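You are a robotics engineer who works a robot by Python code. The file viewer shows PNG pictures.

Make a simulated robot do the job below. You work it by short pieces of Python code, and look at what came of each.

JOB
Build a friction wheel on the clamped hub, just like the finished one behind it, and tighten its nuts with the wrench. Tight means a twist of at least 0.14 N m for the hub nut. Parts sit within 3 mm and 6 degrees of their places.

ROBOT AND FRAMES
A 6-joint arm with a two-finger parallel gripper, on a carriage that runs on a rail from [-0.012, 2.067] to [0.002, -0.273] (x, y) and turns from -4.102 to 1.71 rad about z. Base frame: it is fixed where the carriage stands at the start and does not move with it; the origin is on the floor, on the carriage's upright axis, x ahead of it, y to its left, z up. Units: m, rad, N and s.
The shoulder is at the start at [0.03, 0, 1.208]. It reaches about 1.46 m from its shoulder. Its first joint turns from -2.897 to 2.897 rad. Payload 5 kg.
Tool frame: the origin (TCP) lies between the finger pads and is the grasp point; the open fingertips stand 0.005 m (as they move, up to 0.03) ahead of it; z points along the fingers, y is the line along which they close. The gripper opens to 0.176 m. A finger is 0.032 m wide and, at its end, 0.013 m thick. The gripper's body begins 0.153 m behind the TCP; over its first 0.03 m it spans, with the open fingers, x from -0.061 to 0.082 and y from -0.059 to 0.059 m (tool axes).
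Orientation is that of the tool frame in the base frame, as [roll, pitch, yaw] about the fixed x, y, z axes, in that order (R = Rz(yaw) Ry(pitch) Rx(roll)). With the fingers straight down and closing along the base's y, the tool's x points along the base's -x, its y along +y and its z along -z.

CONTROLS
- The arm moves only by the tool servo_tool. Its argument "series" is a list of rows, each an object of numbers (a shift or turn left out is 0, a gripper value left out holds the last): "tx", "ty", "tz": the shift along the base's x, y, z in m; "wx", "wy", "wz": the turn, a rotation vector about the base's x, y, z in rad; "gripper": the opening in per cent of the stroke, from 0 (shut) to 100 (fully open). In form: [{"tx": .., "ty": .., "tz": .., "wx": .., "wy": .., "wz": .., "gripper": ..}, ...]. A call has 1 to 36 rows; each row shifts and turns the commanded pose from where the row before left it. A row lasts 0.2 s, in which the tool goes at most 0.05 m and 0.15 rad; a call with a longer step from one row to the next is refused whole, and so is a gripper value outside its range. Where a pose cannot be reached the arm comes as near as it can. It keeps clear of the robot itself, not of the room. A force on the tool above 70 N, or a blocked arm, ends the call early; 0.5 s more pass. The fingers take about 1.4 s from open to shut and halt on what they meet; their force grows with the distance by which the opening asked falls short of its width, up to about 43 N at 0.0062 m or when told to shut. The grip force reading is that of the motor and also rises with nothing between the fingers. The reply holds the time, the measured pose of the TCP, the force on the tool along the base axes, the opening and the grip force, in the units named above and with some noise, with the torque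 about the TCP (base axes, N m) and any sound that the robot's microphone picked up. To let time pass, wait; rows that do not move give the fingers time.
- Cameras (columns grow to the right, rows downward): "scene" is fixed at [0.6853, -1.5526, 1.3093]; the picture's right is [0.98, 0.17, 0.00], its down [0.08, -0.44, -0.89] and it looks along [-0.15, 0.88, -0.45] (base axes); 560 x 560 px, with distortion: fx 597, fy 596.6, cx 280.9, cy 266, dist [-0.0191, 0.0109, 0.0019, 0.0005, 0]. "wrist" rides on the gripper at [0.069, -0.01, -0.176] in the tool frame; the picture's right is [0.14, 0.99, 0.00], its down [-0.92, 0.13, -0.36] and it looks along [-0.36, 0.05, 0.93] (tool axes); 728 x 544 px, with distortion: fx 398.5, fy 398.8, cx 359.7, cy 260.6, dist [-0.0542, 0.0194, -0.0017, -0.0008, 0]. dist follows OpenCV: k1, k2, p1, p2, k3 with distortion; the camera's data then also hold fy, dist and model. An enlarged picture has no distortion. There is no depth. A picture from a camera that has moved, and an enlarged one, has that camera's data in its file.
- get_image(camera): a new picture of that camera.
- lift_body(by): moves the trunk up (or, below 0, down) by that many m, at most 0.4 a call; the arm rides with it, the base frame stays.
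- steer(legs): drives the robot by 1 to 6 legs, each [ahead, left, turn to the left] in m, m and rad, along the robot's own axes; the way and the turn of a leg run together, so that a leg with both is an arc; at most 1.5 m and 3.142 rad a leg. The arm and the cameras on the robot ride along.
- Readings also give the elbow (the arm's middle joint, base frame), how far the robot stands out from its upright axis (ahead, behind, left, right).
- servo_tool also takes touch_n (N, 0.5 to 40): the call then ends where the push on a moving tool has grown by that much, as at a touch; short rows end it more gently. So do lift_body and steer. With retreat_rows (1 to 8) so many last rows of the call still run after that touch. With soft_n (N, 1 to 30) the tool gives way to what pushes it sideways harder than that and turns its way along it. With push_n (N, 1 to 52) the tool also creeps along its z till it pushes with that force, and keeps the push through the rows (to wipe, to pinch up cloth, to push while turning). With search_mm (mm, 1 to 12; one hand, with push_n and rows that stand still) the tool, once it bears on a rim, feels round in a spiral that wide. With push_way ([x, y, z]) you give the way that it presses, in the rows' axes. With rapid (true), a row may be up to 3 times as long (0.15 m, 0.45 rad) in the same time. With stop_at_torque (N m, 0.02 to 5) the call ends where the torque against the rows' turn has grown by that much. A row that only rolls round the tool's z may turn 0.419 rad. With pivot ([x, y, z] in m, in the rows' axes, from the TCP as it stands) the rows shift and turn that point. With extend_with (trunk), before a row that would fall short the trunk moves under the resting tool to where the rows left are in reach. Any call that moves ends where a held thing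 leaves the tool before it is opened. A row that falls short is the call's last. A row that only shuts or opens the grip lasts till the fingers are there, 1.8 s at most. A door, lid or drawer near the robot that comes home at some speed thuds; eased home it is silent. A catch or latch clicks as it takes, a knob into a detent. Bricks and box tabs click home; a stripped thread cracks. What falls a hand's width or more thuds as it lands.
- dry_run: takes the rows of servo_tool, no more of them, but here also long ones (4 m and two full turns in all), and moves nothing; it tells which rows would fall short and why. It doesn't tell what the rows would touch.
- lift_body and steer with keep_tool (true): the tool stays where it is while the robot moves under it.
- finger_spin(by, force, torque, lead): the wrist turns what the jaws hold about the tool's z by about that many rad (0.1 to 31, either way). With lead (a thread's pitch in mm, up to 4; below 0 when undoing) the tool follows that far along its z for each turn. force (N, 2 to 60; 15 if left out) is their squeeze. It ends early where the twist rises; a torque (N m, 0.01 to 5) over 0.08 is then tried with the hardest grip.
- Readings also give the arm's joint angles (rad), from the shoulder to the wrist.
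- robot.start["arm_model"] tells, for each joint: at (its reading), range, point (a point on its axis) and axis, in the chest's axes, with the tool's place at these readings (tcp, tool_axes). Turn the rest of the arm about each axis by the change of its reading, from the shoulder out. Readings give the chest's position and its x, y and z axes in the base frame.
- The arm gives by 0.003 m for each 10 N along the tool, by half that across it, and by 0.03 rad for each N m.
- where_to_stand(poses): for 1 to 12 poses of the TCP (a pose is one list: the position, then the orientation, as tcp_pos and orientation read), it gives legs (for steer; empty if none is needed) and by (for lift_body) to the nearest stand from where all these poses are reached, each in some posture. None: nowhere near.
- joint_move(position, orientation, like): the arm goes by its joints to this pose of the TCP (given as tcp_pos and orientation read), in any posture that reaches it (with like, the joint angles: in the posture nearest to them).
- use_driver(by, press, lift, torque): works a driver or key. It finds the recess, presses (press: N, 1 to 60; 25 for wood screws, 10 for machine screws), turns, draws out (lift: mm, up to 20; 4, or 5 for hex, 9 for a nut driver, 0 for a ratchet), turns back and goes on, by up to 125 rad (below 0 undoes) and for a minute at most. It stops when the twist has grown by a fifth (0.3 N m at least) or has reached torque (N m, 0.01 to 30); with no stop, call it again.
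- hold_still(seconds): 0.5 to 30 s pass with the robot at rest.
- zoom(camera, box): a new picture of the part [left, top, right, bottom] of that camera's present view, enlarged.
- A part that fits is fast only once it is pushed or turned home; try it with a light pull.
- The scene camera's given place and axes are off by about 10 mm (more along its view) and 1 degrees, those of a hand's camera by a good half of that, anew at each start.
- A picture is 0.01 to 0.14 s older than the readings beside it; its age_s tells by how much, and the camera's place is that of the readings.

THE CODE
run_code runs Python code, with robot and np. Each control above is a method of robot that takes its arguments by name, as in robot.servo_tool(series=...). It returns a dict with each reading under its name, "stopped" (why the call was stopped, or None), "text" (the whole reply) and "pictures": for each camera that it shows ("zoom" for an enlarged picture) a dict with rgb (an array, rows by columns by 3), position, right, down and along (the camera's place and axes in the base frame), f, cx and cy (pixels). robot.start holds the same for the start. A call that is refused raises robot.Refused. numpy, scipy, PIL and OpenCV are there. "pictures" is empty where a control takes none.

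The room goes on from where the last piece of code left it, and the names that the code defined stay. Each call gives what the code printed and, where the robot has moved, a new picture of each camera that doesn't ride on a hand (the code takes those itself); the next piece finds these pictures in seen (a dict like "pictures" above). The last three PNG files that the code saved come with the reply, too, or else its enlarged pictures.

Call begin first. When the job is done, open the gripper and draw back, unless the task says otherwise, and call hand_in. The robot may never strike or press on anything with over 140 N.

Request:
begin()

```text
The code runs in /workdir/runs/start0.
t: 0.0
tcp_pos: [0.1507, -0.645, 1.0979]
orientation: [3.14, -0.001, -3.142]
ft_force: [0.0, -0.7, -0.3]
ft_torque: [-0.02, 0.01, -0.01]
opening: 0.1758
gripper_force: 0.1
joint angles: [1.384, 0.459, 0.0, 2.009, 0.0, 0.674, -1.384]
elbow: [0.0864, -0.322, 1.7707]
trunk travel left (down, up): [-0.175, 0.175]
robot x, y, heading: [-0.0016, -0.0008, 0.001]
stands out: [0.247, 0.247, 2.298, 0.766]
chest position: [-0.001, -0.0, 1.2079]
chest axes: [[1.0, 0.0, 0.0], [0.0, 1.0, 0.0], [0.0, 0.0, 1.0]]
at 0 s; pictures: scene
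```

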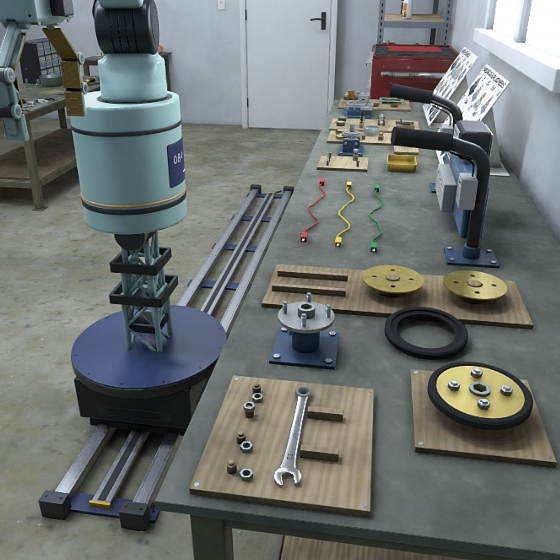

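```python
print({k:(v if k not in('pictures',) else None) for k,v in robot.start.items() if k!='text'})
from PIL import Image
for i,b in enumerate([[180,360,380,530],[400,340,560,480],[250,240,550,380]]):
    r=robot.zoom(camera='scene',box=b)
    p=r['pictures']['zoom']
    print(p['rgb'].shape,{k:v for k,v in p.items() if k!='rgb'})
    Image.fromarray(p['rgb']).save(f'z{i}.png')
```

```text
{'stopped': None, 't': 0.0, 'tcp_pos': [0.1507, -0.645, 1.0979], 'orientation': [3.14, -0.001, -3.142], 'ft_force': [0.0, -0.7, -0.3], 'ft_torque': [-0.02, 0.01, -0.01], 'opening': 0.1758, 'gripper_force': 0.1, 'joint angles': [1.384, 0.459, 0.0, 2.009, 0.0, 0.674, -1.384], 'elbow': [0.0864, -0.322, 1.7707], 'trunk travel left (down, up)': [-0.175, 0.175], 'robot x, y, heading': [-0.0016, -0.0008, 0.001], 'stands out': [0.247, 0.247, 2.298, 0.766], 'chest position': [-0.001, -0.0, 1.2079], 'chest axes': [[1.0, 0.0, 0.0], [0.0, 1.0, 0.0], [0.0, 0.0, 1.0]], 'pictures': None, 'arm_model': {'at': [1.38474, 0.4592, 0.0, 2.008, -0.00017, 0.6744, -1.38457], 'range': [[-2.86234, 2.86234], [-1.46608, 2.05949], [0.0, 0.0], [0.03491, 2.56563], [-2.86234, 2.86234], [-2.00713, 2.00713], [-3.00197, 3.00197]], 'point': [[0.03, 0.0, -0.178], [0.03, 0.0, 0.0], [0.046, -0.0849, 0.1747], [0.0907, -0.3226, 0.5624], [0.1146, -0.4495, 0.4729], [0.1516, -0.6458, 0.223], [0.1516, -0.6458, 0.153]], 'axis': [[0.0, 0.0, -1.0], [0.9827, 0.185, 0.0], [0.0, 0.0, 0.0], [0.9827, 0.185, 0.0], [0.1155, -0.6136, -0.7811], [0.9827, 0.1851, -0.0001], [-0.0001, 0.0, -1.0]], 'slides': [False, False, False, False, False, False, False], 'tcp': [0.1515, -0.6458, -0.11], 'tool_axes': [[-1.0, 0.0, 0.0001], [0.0, 1.0, 0.0], [-0.0001, 0.0, -1.0]]}}
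(560, 560, 3) {'position': array([ 0.6853, -1.5526,  1.3093]), 'right': array([0.985 , 0.1724, 0.    ]), 'down': array([ 0.0773, -0.4413, -0.894 ]), 'along': array([-0.1542,  0.8806, -0.448 ]), 'f': 1667.9, 'cx': 282.8, 'cy': -221.0, 'age_s': 0.031}
(560, 560, 3) {'position': array([ 0.6853, -1.5526,  1.3093]), 'right': array([0.985 , 0.1724, 0.    ]), 'down': array([ 0.0773, -0.4413, -0.894 ]), 'along': array([-0.1542,  0.8806, -0.448 ]), 'f': 2079.4, 'cx': -415.2, 'cy': -222.5, 'age_s': 0.031}
(560, 560, 3) {'position': array([ 0.6853, -1.5526,  1.3093]), 'right': array([0.985 , 0.1724, 0.    ]), 'down': array([ 0.0773, -0.4413, -0.894 ]), 'along': array([-0.1542,  0.8806, -0.448 ]), 'f': 1111.3, 'cx': 57.5, 'cy': 198.2, 'age_s': 0.031}
at 0 s; pictures: z0.png, z1.png, z2.png
```

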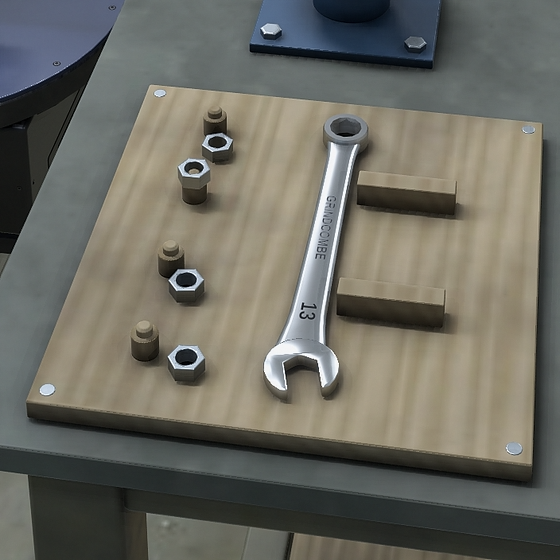

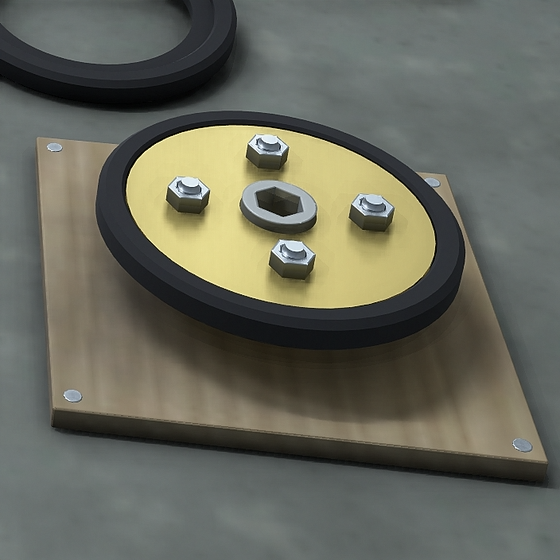

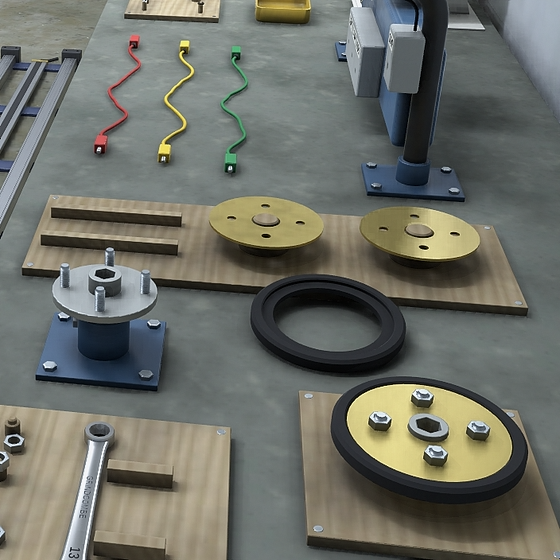

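```python
for i,b in enumerate([[260,280,360,380],[355,245,515,345],[380,285,480,375]]):
    r=robot.zoom(camera='scene',box=b)
    p=r['pictures']['zoom']
    Image.fromarray(p['rgb']).save(f'z{i}.png')
```

```text
at 0 s; pictures: z0.png, z1.png, z2.png
```

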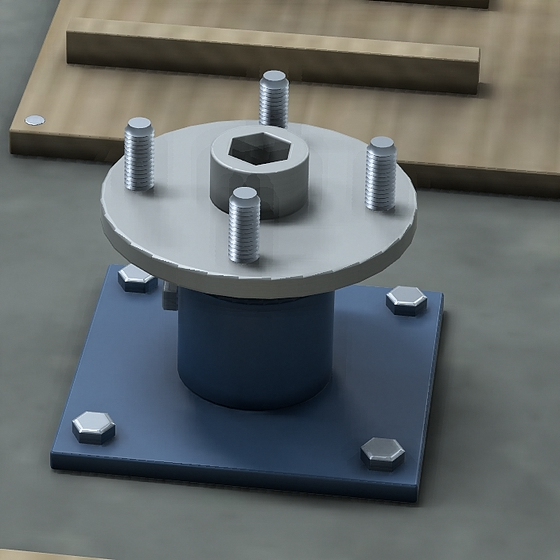

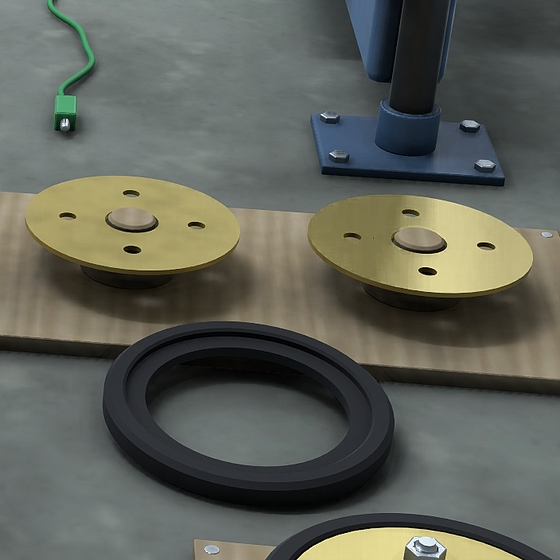

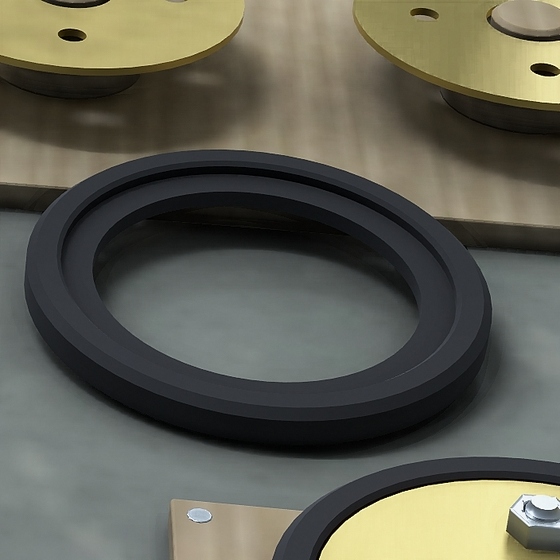

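```python
r=robot.get_image(camera='wrist')
p=r['pictures']['wrist']
print({k:v for k,v in p.items() if k!='rgb'})
print(r['text'])
Image.fromarray(p['rgb']).save('w.png')
print({k:v for k,v in robot.start['pictures']['scene'].items() if k!='rgb'})
```

```text
{'position': array([ 0.0822, -0.6565,  1.2765]), 'right': array([-0.1384,  0.9904, -0.    ]), 'down': array([0.9231, 0.129 , 0.3623]), 'along': array([ 0.3588,  0.0501, -0.9321]), 'f': 398.5, 'cx': 359.7, 'cy': 260.6, 'fy': 398.8, 'dist': array([-0.0542,  0.0194, -0.0017, -0.0008,  0.    ]), 'model': 'radial', 'age_s': 0.031}
taken
{'position': array([ 0.6853, -1.5526,  1.3093]), 'right': array([0.985 , 0.1724, 0.    ]), 'down': array([ 0.0773, -0.4413, -0.894 ]), 'along': array([-0.1542,  0.8806, -0.448 ]), 'f': 597.0, 'cx': 280.9, 'cy': 266.0, 'fy': 596.6, 'dist': array([-0.0191,  0.0109,  0.0019,  0.0005,  0.    ]), 'model': 'radial', 'age_s': 0.031}
at 0 s; pictures: w.png
```

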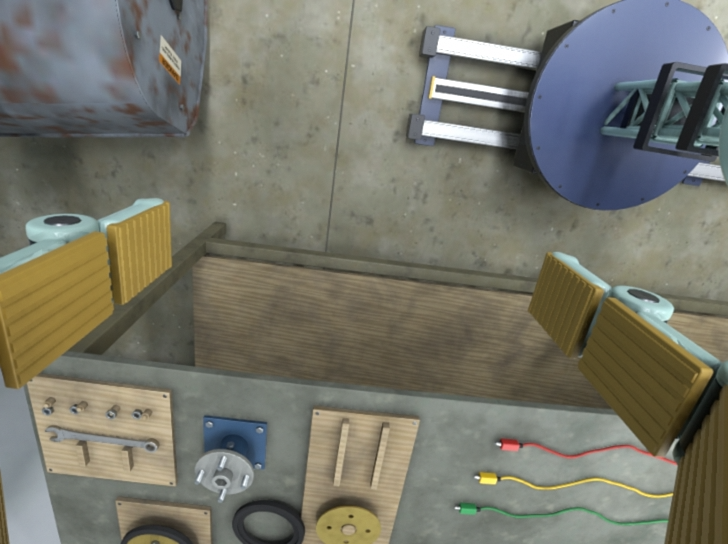

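```python
import cv2, json
from scipy.spatial.transform import Rotation as Rot
from PIL import Image, ImageDraw
np.set_printoptions(precision=4,suppress=True,linewidth=150)
def KD(p):
    K=np.array([[p['f'],0,p['cx']],[0,p.get('fy',p['f']),p['cy']],[0,0,1.]])
    D=np.array(p.get('dist',np.zeros(5)),float)
    return K,D
def camR(p):
    R=np.array([p['right'],p['down'],p['along']],float).T
    u,s,vt=np.linalg.svd(R); return u@vt
def ray(p,uv):
    K,D=KD(p)
    n=cv2.undistortPoints(np.array(uv,float).reshape(-1,1,2),K,D).reshape(-1,2)
    d=np.c_[n,np.ones(len(n))]@camR(p).T
    d/=np.linalg.norm(d,axis=1)[:,None]
    return d if np.ndim(uv)>1 else d[0]
def onz(p,uv,z):
    d=ray(p,uv); o=np.array(p['position'])
    t=(z-o[2])/d[...,2]
    return o+d*np.asarray(t)[...,None]
def proj(p,X):
    K,D=KD(p); X=np.array(X,float)
    Xc=(X.reshape(-1,3)-p['position'])@camR(p)
    uv,_=cv2.projectPoints(Xc,np.zeros(3),np.zeros(3),K,D)
    uv=uv.reshape(-1,2)
    return uv if X.ndim>1 else uv[0]
def tri(obs):
    A=np.zeros((3,3));b=np.zeros(3)
    for p,uv in obs:
        d=ray(p,uv);M=np.eye(3)-np.outer(d,d);A+=M;b+=M@p['position']
    X=np.linalg.solve(A,b)
    return X,[np.round(proj(p,X)-np.array(uv),1) for p,uv in obs]
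S=robot.start['pictures']['scene'];W0=p
for n,a,b in [('hub',(306,308),(222,482)),('ringend',(302.5,391),(152,446)),('plate1',(392,278),(348,530)),('boardcorner',(195,486),(34,383)),('bc2',(235,378),(168,395)),('bc3',(370,392),(171,481)),('red',(304,238),(508,444))]:
    print(n,tri([(S,a),(W0,b)]))
```

```text
hub (array([ 0.5968, -0.7879,  0.8634]), [array([ 5. , -5.4]), array([-2. , -7.8])])
ringend (array([ 0.6098, -0.9155,  0.8079]), [array([ 5. , -4.3]), array([-1.7, -5.4])])
plate1 (array([ 0.7242, -0.5903,  0.8259]), [array([ 4.1, -6.1]), array([-2.3, -8.6])])
boardcorner (array([ 0.5183, -1.0923,  0.8019]), [array([ 8.9, -4.8]), array([-3.8, -6.2])])
bc2 (array([ 0.5121, -0.8908,  0.7979]), [array([ 5.7, -4. ]), array([-2.5, -6. ])])
bc3 (array([ 0.6971, -0.8925,  0.7991]), [array([ 3.6, -3.6]), array([-1. , -4.2])])
red (array([ 0.5364, -0.3586,  0.7894]), [array([ 3.9, -5.6]), array([-4.6, -9.3])])
at 0 s; pictures: none, as the robot has not moved
```

```python
O=[np.pi,0,np.pi]
r=robot.where_to_stand(poses=[[0.53,-1.07,0.81]+O,[0.62,-1.08,0.81]+O,[0.85,-0.6,0.82]+O,[0.8,-0.78,0.8]+O,[0.6,-0.79,0.86]+O])
print(r['text'])
r=robot.steer(legs=[[0,-0.25,0]],keep_tool=True)
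print(r['text'])
```

```text
legs: [[0.0016, -0.2688, 0.0]]
by: 0.0
t: 5.7
tcp_pos: [0.1516, -0.6441, 1.0991]
orientation: [3.14, -0.001, -3.142]
ft_force: [0.3, 0.7, -0.4]
ft_torque: [-0.02, 0.04, 0.0]
opening: 0.1758
gripper_force: 0.0
joint angles: [1.276, 0.195, 0.0, 2.501, 0.0, 0.443, -1.276]
elbow: [0.0795, -0.4135, 1.836]
trunk travel left (down, up): [-0.175, 0.175]
robot x, y, heading: [-0.0011, -0.2474, 0.002]
stands out: [0.247, 0.247, 2.547, 0.515]
chest position: [0.0019, -0.2485, 1.2075]
chest axes: [[1.0, 0.0, -0.0002], [0.0, 1.0, -0.0001], [0.0002, 0.0001, 1.0]]
at 6 s; pictures: scene
```

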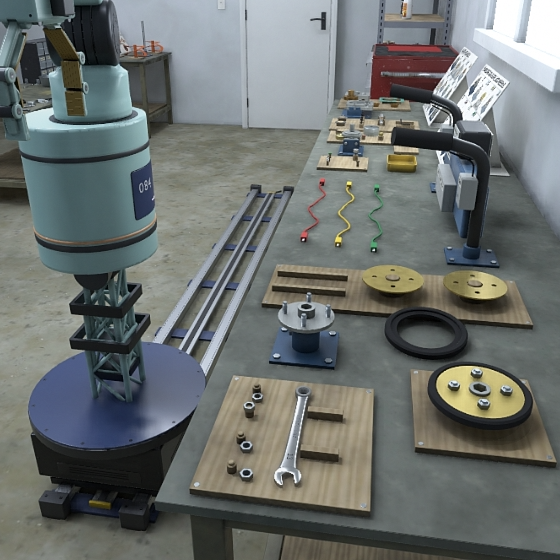

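```python
R0=np.diag([-1.,1,-1])
def Rz(a): return Rot.from_rotvec([0,0,a]).as_matrix()
def Rdown(psi): return Rz(psi)@R0
last={'r':r}
def pose(r=None):
    r=r or last['r']
    return np.array(r['tcp_pos']),Rot.from_euler('xyz',r['orientation']).as_matrix()
def psi_of(R):
    M=R@R0.T; return np.arctan2(M[1,0]-M[0,1],M[0,0]+M[1,1])
def brief(r=None):
    r=r or last['r']
    p,R=pose(r)
    print('t',r['t'],'p',p,'psi %.1f'%np.degrees(psi_of(R)),'zax',R[:,2],'F',r['ft_force'],'T',r['ft_torque'],'op',r['opening'],'gf',r['gripper_force'],'stop:',r['stopped'])
def servo(rows,**k):
    r=robot.servo_tool(series=rows,**k); last['r']=r; return r
def mkrows(dp,dw,step=0.04,rstep=0.12,n=None,grip=None):
    n=n or max(1,int(np.ceil(np.linalg.norm(dp)/step)),int(np.ceil(np.linalg.norm(dw)/rstep)))
    row=dict(tx=float(dp[0]/n),ty=float(dp[1]/n),tz=float(dp[2]/n),wx=float(dw[0]/n),wy=float(dw[1]/n),wz=float(dw[2]/n))
    if grip is not None: row['gripper']=float(grip)
    return [dict(row) for _ in range(n)]
def goto(p=None,R=None,step=0.04,rstep=0.12,grip=None,quiet=False,**k):
    p0,Rc=pose()
    p=p0 if p is None else np.array(p,float)
    R=Rc if R is None else R
    rows=mkrows(p-p0,Rot.from_matrix(R@Rc.T).as_rotvec(),step,rstep,grip=grip)
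    while rows:
        r=servo(rows[:36],**k); rows=rows[36:]
        if r['stopped']: break
    if not quiet: brief()
    return r
def hold(s=0.5):
    r=robot.hold_still(seconds=s); last['r']=r; return r
pics={}
def snap(name=None,cam='wrist',save=True):
    r=robot.get_image(camera=cam); p=dict(r['pictures'][cam])
    p['tcp'],p['R']=pose()
    if name:
        pics[name]=p
        if save: Image.fromarray(p['rgb']).save(name+'.png')
    return p
def zoom(name,box,cam='wrist',save=True):
    r=robot.zoom(camera=cam,box=[int(x) for x in box]); p=dict(r['pictures']['zoom'])
    p['tcp'],p['R']=pose()
    pics[name]=p
    if save: Image.fromarray(p['rgb']).save(name+'.png')
    return p
r=goto([0.60,-0.82,1.08],Rdown(0))
print(r['text'])
print(r['pictures'].keys())
p=snap('a1')
```

```text
t 8.8 p [ 0.5996 -0.821   1.0795] psi -0.1 zax [-0.012   0.0066 -0.9999] F [-0.7, -0.6, 0.4] T [0.02, -0.01, 0.03] op 0.1758 gf 0.1 stop: None
t: 8.8
tcp_pos: [0.5996, -0.821, 1.0795]
orientation: [3.135, -0.012, 3.14]
ft_force: [-0.7, -0.6, 0.4]
ft_torque: [0.02, -0.01, 0.03]
opening: 0.1758
gripper_force: 0.1
joint angles: [0.785, 0.658, 0.0, 1.649, -0.007, 0.846, -0.782]
elbow: [0.336, -0.5562, 1.6937]
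joints allow a turn about the tool's z of: [3.665, -2.094]
trunk travel left (down, up): [-0.175, 0.175]
robot x, y, heading: [-0.0011, -0.2475, 0.002]
stands out: [0.674, 0.247, 2.547, 0.692]
chest position: [0.0009, -0.2478, 1.2084]
chest axes: [[1.0, 0.0, 0.0004], [0.0, 1.0, -0.0003], [-0.0004, 0.0003, 1.0]]
dict_keys([])
at 9 s; pictures: scene, a1.png
```

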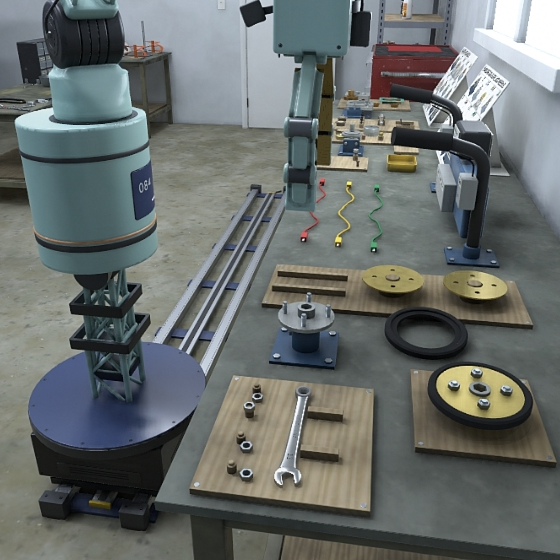

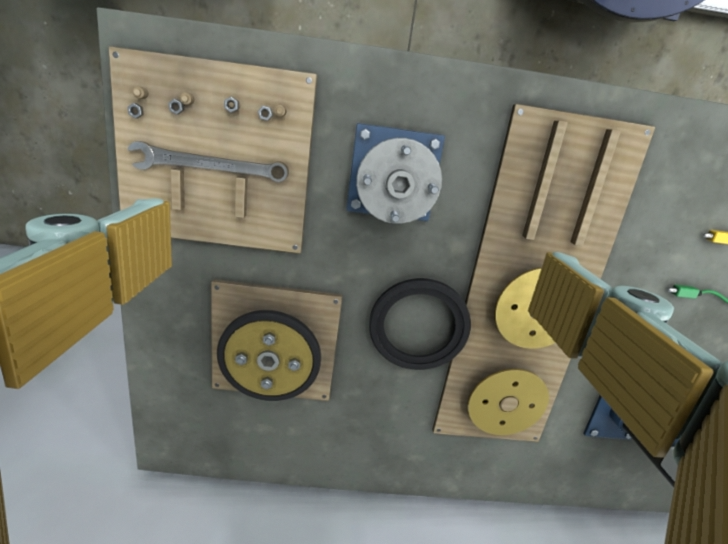

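```python
for i in range(4):
    hold(0.5); brief(); print(last['r']['joint angles'])
p=snap('a1',save=False)
print({k:v for k,v in p.items() if k!='rgb'})
zoom('z0',[200,290,340,420]);zoom('z1',[355,260,485,390]);zoom('z2',[335,115,465,245]);
print(pics['z0']['rgb'].shape)
```

```text
t 9.3 p [ 0.5992 -0.821   1.0794] psi 0.0 zax [-0.001  -0.0006 -1.    ] F [0.0, 0.1, -0.7] T [0.02, 0.02, 0.01] op 0.1758 gf 0.1 stop: None
[0.789, 0.653, 0.0, 1.663, 0.0, 0.827, -0.789]
t 9.8 p [ 0.5991 -0.821   1.0794] psi 0.0 zax [-0.001  -0.0006 -1.    ] F [-1.0, -0.5, 0.5] T [0.03, 0.01, 0.01] op 0.1758 gf 0.1 stop: None
[0.789, 0.653, 0.0, 1.663, 0.0, 0.826, -0.789]
t 10.3 p [ 0.5991 -0.821   1.0794] psi 0.0 zax [-0.001  -0.0006 -1.    ] F [0.1, 0.6, 0.3] T [-0.01, -0.01, -0.01] op 0.1758 gf 0.1 stop: None
[0.789, 0.653, 0.0, 1.663, 0.0, 0.826, -0.789]
t 10.8 p [ 0.5991 -0.821   1.0793] psi 0.0 zax [-0.001  -0.0006 -1.    ] F [0.4, 0.3, -0.6] T [0.01, 0.01, -0.02] op 0.1758 gf 0.0 stop: None
[0.789, 0.653, 0.0, 1.663, 0.0, 0.826, -0.789]
{'position': array([ 0.5309, -0.832 ,  1.2552]), 'right': array([-0.1391,  0.9903,  0.0004]), 'down': array([0.9229, 0.1295, 0.3627]), 'along': array([ 0.3591,  0.0508, -0.932 ]), 'f': 398.5, 'cx': 359.7, 'cy': 260.6, 'fy': 398.8, 'dist': array([-0.0542,  0.0194, -0.0017, -0.0008,  0.    ]), 'model': 'radial', 'age_s': 0.028, 'tcp': array([ 0.5991, -0.821 ,  1.0793]), 'R': array([[-1.    , -0.0006, -0.001 ],
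       [-0.0006,  1.    , -0.0006],
       [ 0.001 , -0.0006, -1.    ]])}
(543, 728, 3)
at 11 s; pictures: scene, z0.png, z1.png, z2.png
```

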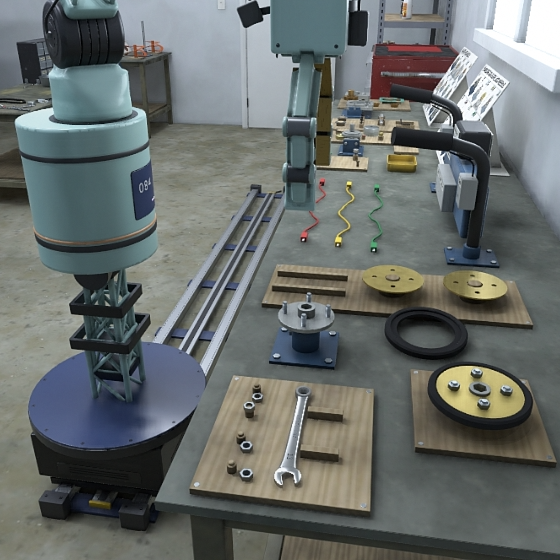

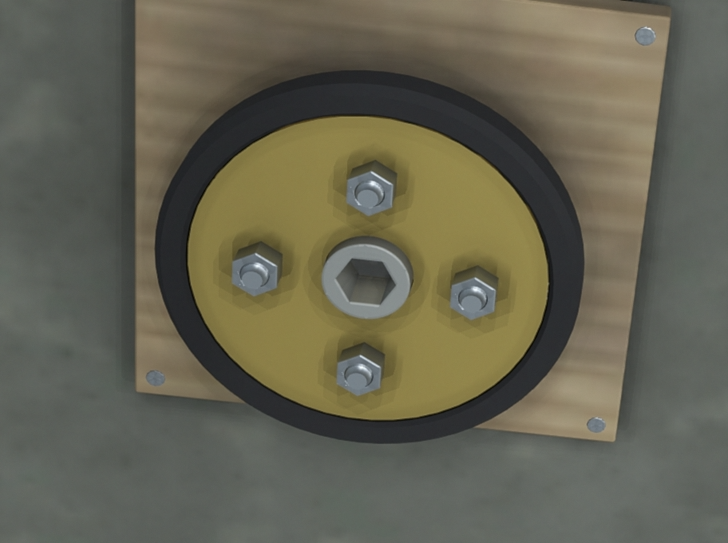

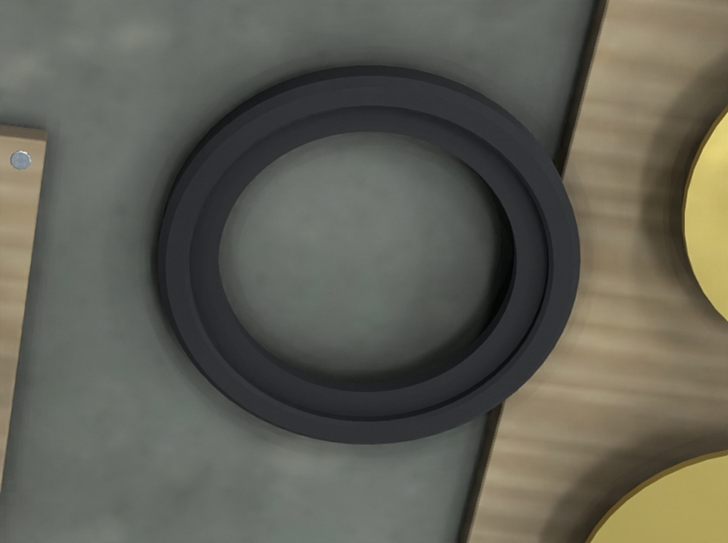

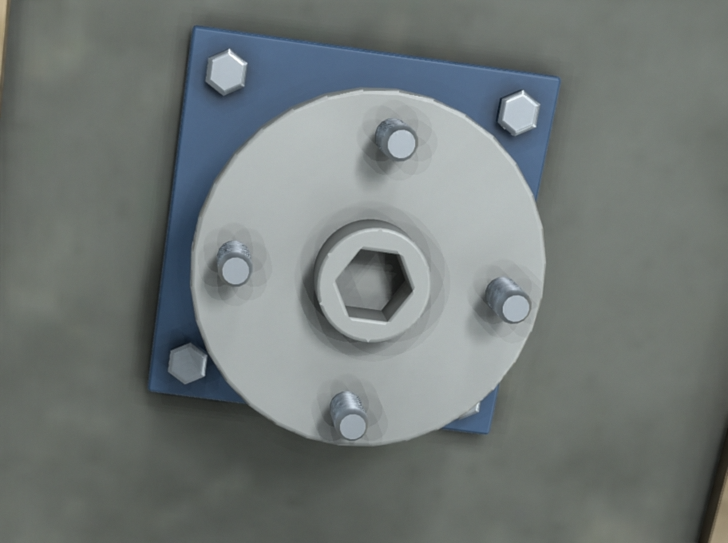

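```python
print('handle base',onz(S,(472,256),0.795))
views=[([0.62,-0.95,1.0],0),([0.64,-0.88,1.0],60),([0.62,-0.86,1.04],110),([0.66,-0.74,1.0],0),([0.64,-0.80,1.0],-60),([0.64,-0.85,1.02],-120),([0.66,-0.85,1.04],-175)]
for i,(P,ps) in enumerate(views):
    goto(P,Rdown(np.radians(ps)),quiet=True); hold(0.7); brief()
    snap(f'c{i}',save=False)
im=np.vstack([np.hstack([pics[f'c{i}']['rgb'] for i in (0,1)]),np.hstack([pics[f'c{i}']['rgb'] for i in (2,3)])])
Image.fromarray(im).save('m1.png')
im=np.vstack([np.hstack([pics[f'c{i}']['rgb'] for i in (4,5)]),np.hstack([pics[n]['rgb'] for n in ('c6','a1')])])
Image.fromarray(im).save('m2.png')
```

```text
handle base [ 0.8757 -0.4316  0.795 ]
t 12.8 p [ 0.6203 -0.9487  0.9986] psi 0.1 zax [ 0.     -0.0016 -1.    ] F [-0.8, -0.1, -0.5] T [0.0, -0.04, 0.01] op 0.1758 gf 0.0 stop: None
t 15.7 p [ 0.6392 -0.8791  1.0006] psi 59.9 zax [ 0.0006  0.0043 -1.    ] F [-0.3, 0.0, 0.1] T [0.04, 0.01, 0.0] op 0.1758 gf 0.1 stop: None
t 18.4 p [ 0.6213 -0.8605  1.0406] psi 110.2 zax [ 0.0058 -0.0053 -1.    ] F [0.4, 0.3, 0.7] T [0.0, 0.0, 0.01] op 0.1758 gf 0.1 stop: None
t 22.8 p [ 0.6615 -0.7398  1.0003] psi -0.1 zax [-0.003  -0.0016 -1.    ] F [-0.1, -0.1, -0.2] T [-0.01, 0.0, 0.01] op 0.1758 gf 0.1 stop: None
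t 26.0 p [ 0.6382 -0.8025  0.9989] psi -60.1 zax [ 0.0014  0.0008 -1.    ] F [0.7, -0.4, 0.5] T [0.02, -0.01, -0.02] op 0.1758 gf 0.2 stop: None
t 28.9 p [ 0.64   -0.8476  1.0204] psi -119.9 zax [-0.002  -0.0046 -1.    ] F [0.1, -0.1, -0.3] T [0.01, 0.03, -0.01] op 0.1758 gf 0.0 stop: None
t 31.8 p [ 0.6601 -0.8517  1.0402] psi -175.4 zax [-0.0008 -0.0027 -1.    ] F [-0.2, 0.3, 0.5] T [0.02, 0.01, -0.01] op 0.1758 gf 0.1 stop: None
at 32 s; pictures: scene, m1.png, m2.png
```

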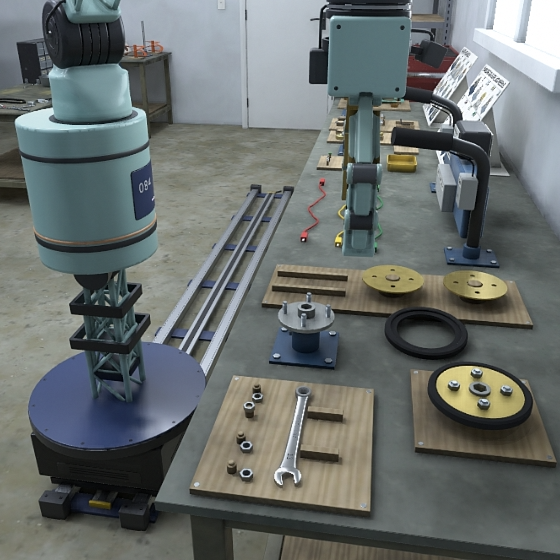

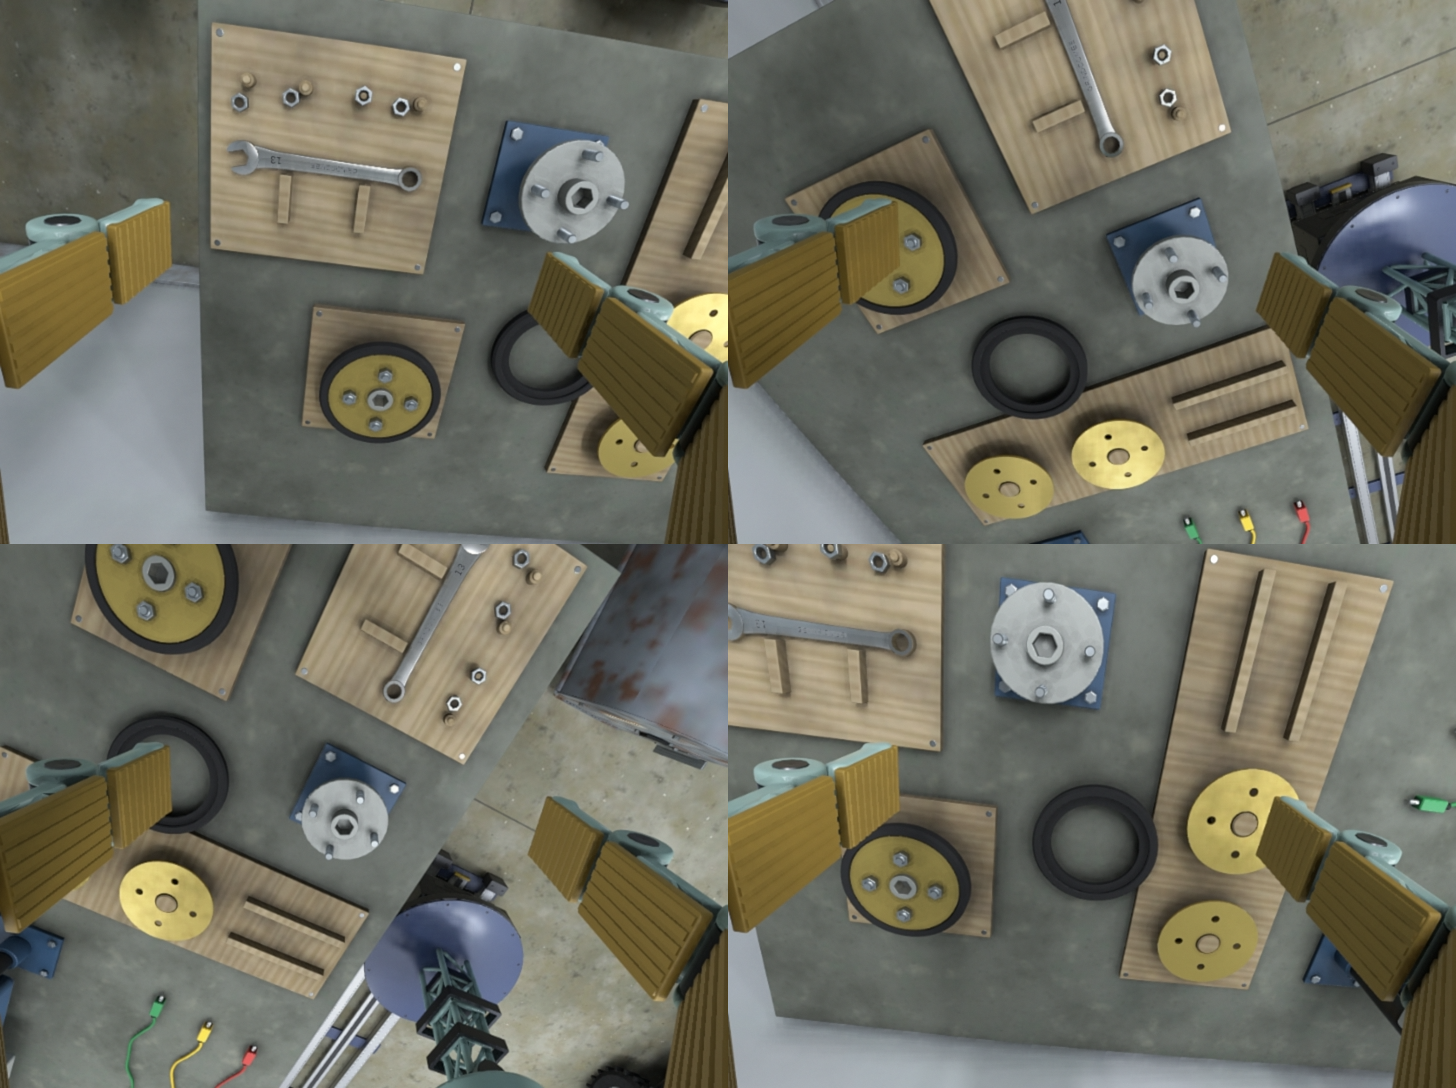

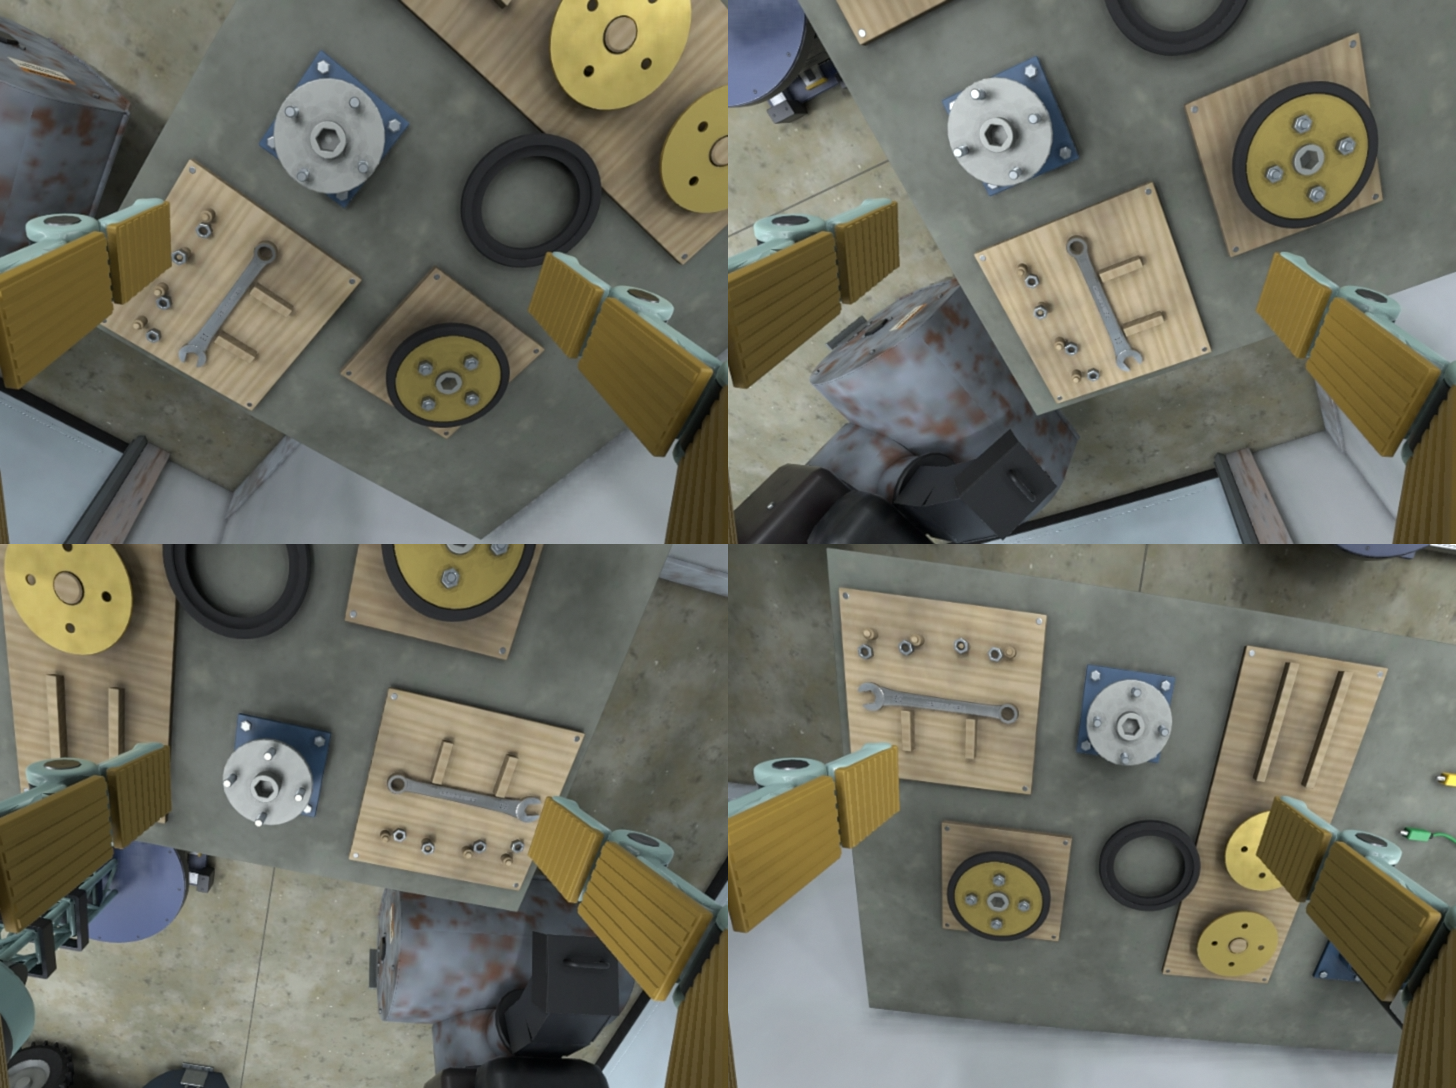

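```python
from scipy.optimize import least_squares
names=['a1']+[f'c{i}' for i in range(7)]
def ortho(p,z,x0,x1,y0,y1,res):
    # rows: x growing, cols: y growing (like wrist view at psi=0)
    xs=np.arange(x0,x1,res);ys=np.arange(y0,y1,res)
    X,Y=np.meshgrid(xs,ys,indexing='ij')
    P=np.c_[X.ravel(),Y.ravel(),np.full(X.size,z)]
    Xc=(P-p['position'])@camR(p)
    K,D=KD(p)
    x=Xc[:,0]/Xc[:,2];y=Xc[:,1]/Xc[:,2];r2=x*x+y*y
    k=1+D[0]*r2+D[1]*r2*r2
    xd=x*k+2*D[2]*x*y+D[3]*(r2+2*x*x); yd=y*k+D[2]*(r2+2*y*y)+2*D[3]*x*y
    u=(K[0,0]*xd+K[0,2]).reshape(X.shape).astype(np.float32);v=(K[1,1]*yd+K[1,2]).reshape(X.shape).astype(np.float32)
    return cv2.remap(p['rgb'],u,v,cv2.INTER_CUBIC),u,v
fm=np.full((544,728),255,np.uint8)
cv2.fillPoly(fm,[np.array([[0,200],[180,190],[182,275],[20,400],[15,544],[0,544]]),np.array([[540,240],[728,300],[728,544],[655,544],[660,460],[518,325]])],0)
sift=cv2.SIFT_create(contrastThreshold=0.012)
F={}
box=(0.46,1.0,-1.14,-0.35,0.0007)
for n in names:
    p=pics[n]; im,u,v=ortho(p,0.80,*box)
    m=cv2.remap(fm,u,v,cv2.INTER_NEAREST); m=cv2.erode(m,np.ones((11,11),np.uint8))
    kp,de=sift.detectAndCompute(cv2.cvtColor(im,cv2.COLOR_RGB2GRAY),m)
    pt=np.array([k.pt for k in kp]); 
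    W=np.c_[box[0]+pt[:,1]*box[4],box[2]+pt[:,0]*box[4],np.full(len(pt),0.8)]
    F[n]=(proj(p,W),de,W,np.array([k.size for k in kp]),np.array([k.angle for k in kp]))
    print(n,len(kp))
pairs=[]
for i,a in enumerate(names):
    for b in names[i+1:]:
        ms=cv2.BFMatcher().knnMatch(F[a][1],F[b][1],k=2)
        c=0
        for m1,m2 in ms:
            q,t=m1.queryIdx,m1.trainIdx
            da=abs((F[a][4][q]-F[b][4][t]+180)%360-180)
            if m1.distance<0.7*m2.distance and np.linalg.norm(F[a][2][q]-F[b][2][t])<0.025 and da<20 and F[a][3][q]<20:
                pairs.append((a,b,F[a][0][q],F[b][0][t]));c+=1
        print(a,b,c,end='; ')
print(len(pairs))
```

```text
a1 1561
c0 1175
c1 1241
c2 1242
c3 1428
c4 1092
c5 1093
c6 1118
a1 c0 176; a1 c1 113; a1 c2 160; a1 c3 238; a1 c4 124; a1 c5 131; a1 c6 121; c0 c1 205; c0 c2 161; c0 c3 62; c0 c4 65; c0 c5 95; c0 c6 80; c1 c2 274; c1 c3 92; c1 c4 41; c1 c5 58; c1 c6 92; c2 c3 78; c2 c4 50; c2 c5 77; c2 c6 145; c3 c4 195; c3 c5 87; c3 c6 75; c4 c5 137; c4 c6 70; c5 c6 194; 3396
at 32 s; pictures: none, as the robot has not moved
```

```python
Tn=np.mean([pics[n]['R'].T@(pics[n]['position']-pics[n]['tcp']) for n in names],0)
Rn=Rot.from_matrix([pics[n]['R'].T@camR(pics[n]) for n in names]).mean().as_matrix()
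for n in names: print(pics[n]['R'].T@(pics[n]['position']-pics[n]['tcp']), Rot.from_matrix(Rn.T@pics[n]['R'].T@camR(pics[n])).as_rotvec())
K0,D0=KD(pics['a1'])
ia=np.array([names.index(q[0]) for q in pairs]);ib=np.array([names.index(q[1]) for q in pairs])
def und(uv): return np.c_[cv2.undistortPoints(np.array(uv).reshape(-1,1,2),K0,D0).reshape(-1,2),np.ones(len(uv))]
na=und([q[2] for q in pairs]);nb=und([q[3] for q in pairs])
def cams(x):
    C=[];Rr=[]
    for i,n in enumerate(names):
        p=pics[n]; Rc=camR(p); o=np.array(p['position'])
        o=o+p['R']@x[:3]; Rc=Rc@Rot.from_rotvec(x[3:6]).as_matrix()
        if len(x)>7:
            d=x[7+6*i:13+6*i]; dR=Rot.from_rotvec(d[3:]).as_matrix()
            o=p['tcp']+d[:3]+dR@(o-p['tcp']); Rc=dR@Rc
        C.append(o);Rr.append(Rc)
    return np.array(C),np.array(Rr)
def res(x,sel=slice(None),ret=False):
    C,Rr=cams(x)
    s=np.array([1+x[6],1+x[6],1]) if len(x)>6 else 1
    da=np.einsum('nij,nj->ni',Rr[ia[sel]],na[sel]*s);db=np.einsum('nij,nj->ni',Rr[ib[sel]],nb[sel]*s)
    b=C[ib[sel]]-C[ia[sel]]
    nn=np.cross(da,db); n2=(nn*nn).sum(1)
    ta=(np.cross(b,db)*nn).sum(1)/n2; tb=(np.cross(b,da)*nn).sum(1)/n2
    e=(b*nn).sum(1)/np.sqrt(n2)/np.sqrt(ta**2+tb**2)*398.5
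    if ret: return e,(C[ia[sel]]+da*ta[:,None]+C[ib[sel]]+db*tb[:,None])/2
    return e
print('before',np.median(abs(res(np.zeros(6)))))
s=least_squares(res,np.zeros(6),loss='soft_l1',f_scale=0.3,x_scale=0.01)
print(s.x,np.median(abs(s.fun)))
sel=abs(s.fun)<1.0
s6=least_squares(res,s.x,loss='soft_l1',f_scale=0.2,x_scale=0.01,args=(sel,));print(s6.x,np.median(abs(s6.fun)),sel.sum())
s7=least_squares(res,np.r_[s.x,0],loss='soft_l1',f_scale=0.2,x_scale=0.01,args=(sel,));print(s7.x,np.median(abs(s7.fun)))
def res2(x): return np.r_[res(x,sel),x[6]/0.0005*0.2,(x[7:].reshape(-1,6)/np.array([.0003]*3+[.001]*3)).ravel()*0.2]
sf=least_squares(res2,np.r_[s.x,0,np.zeros(48)],loss='soft_l1',f_scale=0.3,x_scale=0.01);print(sf.x[:7],np.median(abs(sf.fun)));print(sf.x[7:].reshape(-1,6)*1000)
e,X=res(s6.x,sel,True)
h,ed=np.histogram(X[:,2],bins=np.arange(0.77,0.88,0.002));print(list(zip(np.round(ed,3),h)))
```

```text
[ 0.0684 -0.0111 -0.1758] [-0.0007  0.0011 -0.0004]
[ 0.0682 -0.0117 -0.1767] [-0.0001  0.0005  0.001 ]
[ 0.0701 -0.0115 -0.1781] [ 0.0033 -0.0008  0.0007]
[ 0.0702 -0.0107 -0.1782] [ 0.0011 -0.0018  0.0003]
[ 0.0704 -0.0103 -0.1775] [-0.0007 -0.0004 -0.0001]
[ 0.0709 -0.0083 -0.1777] [-0.002   0.0001  0.0007]
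[ 0.0681 -0.009  -0.1767] [-0.0001  0.0011  0.0008]
[ 0.0706 -0.0097 -0.177 ] [-0.0008  0.0001 -0.0029]
before 1.4425039967992817
[-0.0023  0.0013 -0.0728  0.0009  0.0026  0.0002] 0.40223037452305244
[-0.0028  0.0009 -0.0805  0.002   0.0039 -0.0001] 0.3346043777884058 2926
[-0.003   0.0009 -0.0818  0.0021  0.004  -0.0001  0.0019] 0.33106199795357216
[-0.002   0.0008 -0.0209  0.0001  0.0041 -0.0031 -0.0012] 0.15363345363380143
[[-0.432   0.6704  0.4222 -1.4102 -0.3126 -1.2386]
 [-0.0168  0.0431  1.0236 -0.2296 -0.4571 -0.3605]
 [ 1.0507  0.2548 -0.3186  1.3941 -0.7238  0.784 ]
 [-0.2777 -0.7927 -0.7109  0.6546  2.2618  0.0986]
 [ 0.1471 -0.2207 -0.2943 -0.147   0.7825  0.4329]
 [-0.1624 -0.8213 -0.1529  0.5544  1.1703  0.7612]
 [ 0.4054  0.2132  0.0841  0.7561 -1.1737 -0.3029]
 [-0.1441  0.163   0.2658 -0.5824 -0.3423 -0.2719]]
[(np.float64(0.77), np.int64(1)), (np.float64(0.772), np.int64(1)), (np.float64(0.774), np.int64(4)), (np.float64(0.776), np.int64(0)), (np.float64(0.778), np.int64(4)), (np.float64(0.78), np.int64(2)), (np.float64(0.782), np.int64(2)), (np.float64(0.784), np.int64(1)), (np.float64(0.786), np.int64(3)), (np.float64(0.788), np.int64(1)), (np.float64(0.79), np.int64(0)), (np.float64(0.792), np.int64(4)), (np.float64(0.794), np.int64(1)), (np.float64(0.796), np.int64(1)), (np.float64(0.798), np.int64(2)), (np.float64(0.8), np.int64(4)), (np.float64(0.802), np.int64(5)), (np.float64(0.804), np.int64(1)), (np.float64(0.806), np.int64(3)), (np.float64(0.808), np.int64(2)), (np.float64(0.81), np.int64(1)), (np.float64(0.812), np.int64(2)), (np.float64(0.814), np.int64(1)), (np.float64(0.816), np.int64(1)), (np.float64(0.818), np.int64(0)), (np.float64(0.82), np.int64(2)), (np.float64(0.822), np.int64(1)), (np.float64(0.824), np.int64(3)), (np.float64(0.826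), np.int64(3)), (np.float64(0.828), np.int64(2)), (np.float64(0.83), np.int64(2)), (np.float64(0.832), np.int64(2)), (np.float64(0.834), np.int64(3)), (np.float64(0.836), np.int64(2)), (np.float64(0.838), np.int64(0)), (np.float64(0.84), np.int64(2)), (np.float64(0.842), np.int64(1)), (np.float64(0.844), np.int64(0)), (np.float64(0.846), np.int64(3)), (np.float64(0.848), np.int64(2)), (np.float64(0.85), np.int64(2)), (np.float64(0.852), np.int64(4)), (np.float64(0.854), np.int64(5)), (np.float64(0.856), np.int64(5)), (np.float64(0.858), np.int64(5)), (np.float64(0.86), np.int64(4)), (np.float64(0.862), np.int64(7)), (np.float64(0.864), np.int64(11)), (np.float64(0.866), np.int64(19)), (np.float64(0.868), np.int64(30)), (np.float64(0.87), np.int64(25)), (np.float64(0.872), np.int64(29)), (np.float64(0.874), np.int64(42)), (np.float64(0.876), np.int64(26))]
at 32 s; pictures: none, as the robot has not moved
```

```python
for i in range(5):
    hold(0.5); p=snap()
    print(p['tcp'],last['r']['orientation'],p['position'],p['along'],p['R'].T@(p['position']-p['tcp']))
r=robot.get_image(camera='wrist'); print(r.keys())
```

```text
[ 0.6602 -0.8516  1.0402] [3.139, 0.001, 0.081] [ 0.7298 -0.8358  1.2171] [-0.3558 -0.0817 -0.931 ] [ 0.0705 -0.0097 -0.177 ]
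[ 0.6601 -0.8517  1.0402] [3.139, 0.001, 0.081] [ 0.7298 -0.8358  1.2171] [-0.3558 -0.0817 -0.931 ] [ 0.0706 -0.0097 -0.177 ]
[ 0.6601 -0.8517  1.0402] [3.139, 0.001, 0.081] [ 0.7298 -0.8358  1.2171] [-0.3558 -0.0818 -0.931 ] [ 0.0706 -0.0097 -0.177 ]
[ 0.6602 -0.8516  1.0402] [3.139, 0.001, 0.081] [ 0.7298 -0.8358  1.2171] [-0.3558 -0.0817 -0.931 ] [ 0.0705 -0.0097 -0.177 ]
[ 0.6602 -0.8516  1.0402] [3.139, 0.001, 0.081] [ 0.7298 -0.8358  1.2171] [-0.3558 -0.0817 -0.931 ] [ 0.0705 -0.0097 -0.177 ]
dict_keys(['stopped', 'text', 'taken', 'pictures'])
at 34 s; pictures: scene
```

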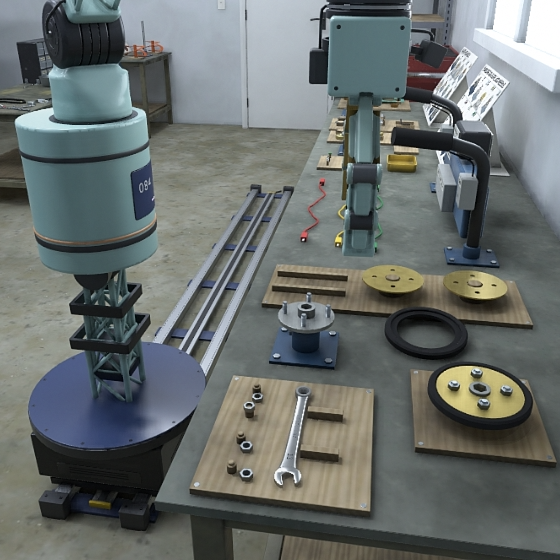

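```python
def cams(x):
    C=[];Rr=[]
    for i,n in enumerate(names):
        p=pics[n]
        if MODE==0: Rc=camR(p); o=np.array(p['position'])
        else: Rc=p['R']@Rn; o=p['tcp']+p['R']@Tn
        o=o+p['R']@x[:3]; Rc=Rc@Rot.from_rotvec(x[3:6]).as_matrix()
        if len(x)>7:
            d=x[7+6*i:13+6*i]; dR=Rot.from_rotvec(d[3:]).as_matrix()
            o=p['tcp']+d[:3]+dR@(o-p['tcp']); Rc=dR@Rc
        C.append(o);Rr.append(Rc)
    return np.array(C),np.array(Rr)
for MODE in (0,1):
    f=lambda x: np.r_[res(x,sel),x[2]*1e3]
    s6=least_squares(f,np.zeros(6),loss='soft_l1',f_scale=0.2,x_scale=0.01);print(MODE,s6.x,np.median(abs(s6.fun)))
    e,X=res(s6.x,sel,True)
    h,ed=np.histogram(X[:,2],bins=np.arange(0.77,0.83,0.002));print(h)
```

```text
0 [-0.0028  0.0008 -0.0494  0.0019  0.004  -0.0005] 0.34111113447167785
[1 3 0 0 2 2 2 1 3 2 1 2 4 0 2 0 3 2 1 1 3 4 1 2 2 2 1 2 6]
1 [-0.0007  0.0002 -0.0269 -0.0037  0.0038  0.0056] 0.4602334638422337
[ 0  0  0  0  0  0  0  0  0  0  0  0  0  0  0  0  0  1  0  0  1  0  2  1  2  1  2  6 13]
at 34 s; pictures: none, as the robot has not moved
```

```python
for MODE in (0,1):
    f=lambda x: res(np.r_[x[:2],0,x[2:]],sel)
    s6=least_squares(f,np.zeros(5),loss='soft_l1',f_scale=0.2,x_scale=0.01);print(MODE,s6.x,np.median(abs(s6.fun)))
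    e,X=res(np.r_[s6.x[:2],0,s6.x[2:]],sel,True)
    h,ed=np.histogram(X[:,2],bins=np.arange(0.77,0.83,0.002));print(h)
    def res2(x): return np.r_[res(np.r_[x[:2],0,x[2:5],0,x[5:]],sel),(x[5:].reshape(-1,6)/np.array([.001]*3+[.002]*3)).ravel()*0.2]
    sf=least_squares(res2,np.r_[s6.x,np.zeros(48)],loss='soft_l1',f_scale=0.5,x_scale=0.01);print(sf.x[:5],np.median(abs(sf.fun)));print(sf.x[5:].reshape(-1,6)*1000)
for n in names:
    p=pics[n]
    print(n,(p['position']-p['tcp']-p['R']@Tn)*1000,Rot.from_matrix(camR(p)@(p['R']@Rn).T).as_rotvec()*1000)
```

```text
0 [-0.0027  0.0007  0.0015  0.0042 -0.0012] 0.36541279984281516
[  5   2   1   4   5   3   4  12  16  22  33  30  40  31  29  44  67  73 128 347 674 456 244  99  75  74  48  29  24]
[-0.0023  0.0007  0.0003  0.0043 -0.0033] 0.15138375004512886
[[-0.449   0.8502  0.3605 -1.766  -0.3623 -1.3446]
 [-0.0967  0.1168  1.0246 -0.6017 -0.5595 -0.4536]
 [ 0.9538  0.1144 -0.3622  1.3551 -0.818   0.8196]
 [-0.3795 -0.7435 -0.7716  0.9134  2.3174  0.143 ]
 [ 0.1734 -0.1281 -0.3225 -0.0775  0.867   0.463 ]
 [-0.2248 -0.7661 -0.2029  0.4978  1.0837  0.8141]
 [ 0.3499  0.2853  0.0808  0.9013 -1.4011 -0.234 ]
 [-0.2745  0.2555  0.2335 -0.6064 -0.8245 -0.2217]]
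1 [-0.0008  0.0002 -0.0036  0.0041  0.0053] 0.4581327973810275
[  0   0   0   0   0   1   0   1   0   2   2   1   1   6   3  13  41  78  99 167 419 672 403 267 158  86  68  43  35]
[-0.0023  0.0015  0.0004  0.0016  0.0041] 0.15149079237622118
[[ 0.4404  0.9033 -1.1045 -0.543  -0.5165 -0.5201]
 [-0.2261 -0.3682  0.5134  0.4833 -0.2029 -1.1402]
 [ 0.8093 -0.8378  0.3011 -1.3573  0.2915 -0.1005]
 [-0.0878 -0.1196  0.0526  1.2416  0.9221 -0.7067]
 [-0.4858 -0.2403  0.0548 -0.0535  0.5567  0.4345]
 [ 0.3889  1.3942  0.4943 -0.6137  0.1109  0.2354]
 [-0.2731 -1.1347 -0.3907  0.6623 -1.8589 -0.5174]
 [-0.5387  0.4927  0.0019  0.653   0.7087  2.5652]]
a1 [ 1.2285 -0.7769 -1.3899] [ 0.9596 -0.5515  0.7996]
c0 [ 1.3958 -1.3844 -0.5304] [ 0.8479 -0.0124 -0.7197]
c1 [ 0.813  -1.0583  0.8822] [-3.2127  0.8048 -0.9497]
c2 [ 0.6209 -0.3759  0.967 ] [-0.2264 -1.9374 -0.8859]
c3 [-0.8043 -0.0053  0.2615] [-0.3084 -0.7439 -0.0602]
c4 [1.0823 2.1377 0.5023] [-1.376  -1.5388 -0.6225]
c5 [ 0.3707 -1.9954 -0.4579] [-0.5698 -1.2168 -0.3057]
c6 [ 1.0094 -0.4579 -0.2173] [0.7583 0.9802 2.7564]
at 34 s; pictures: none, as the robot has not moved
```

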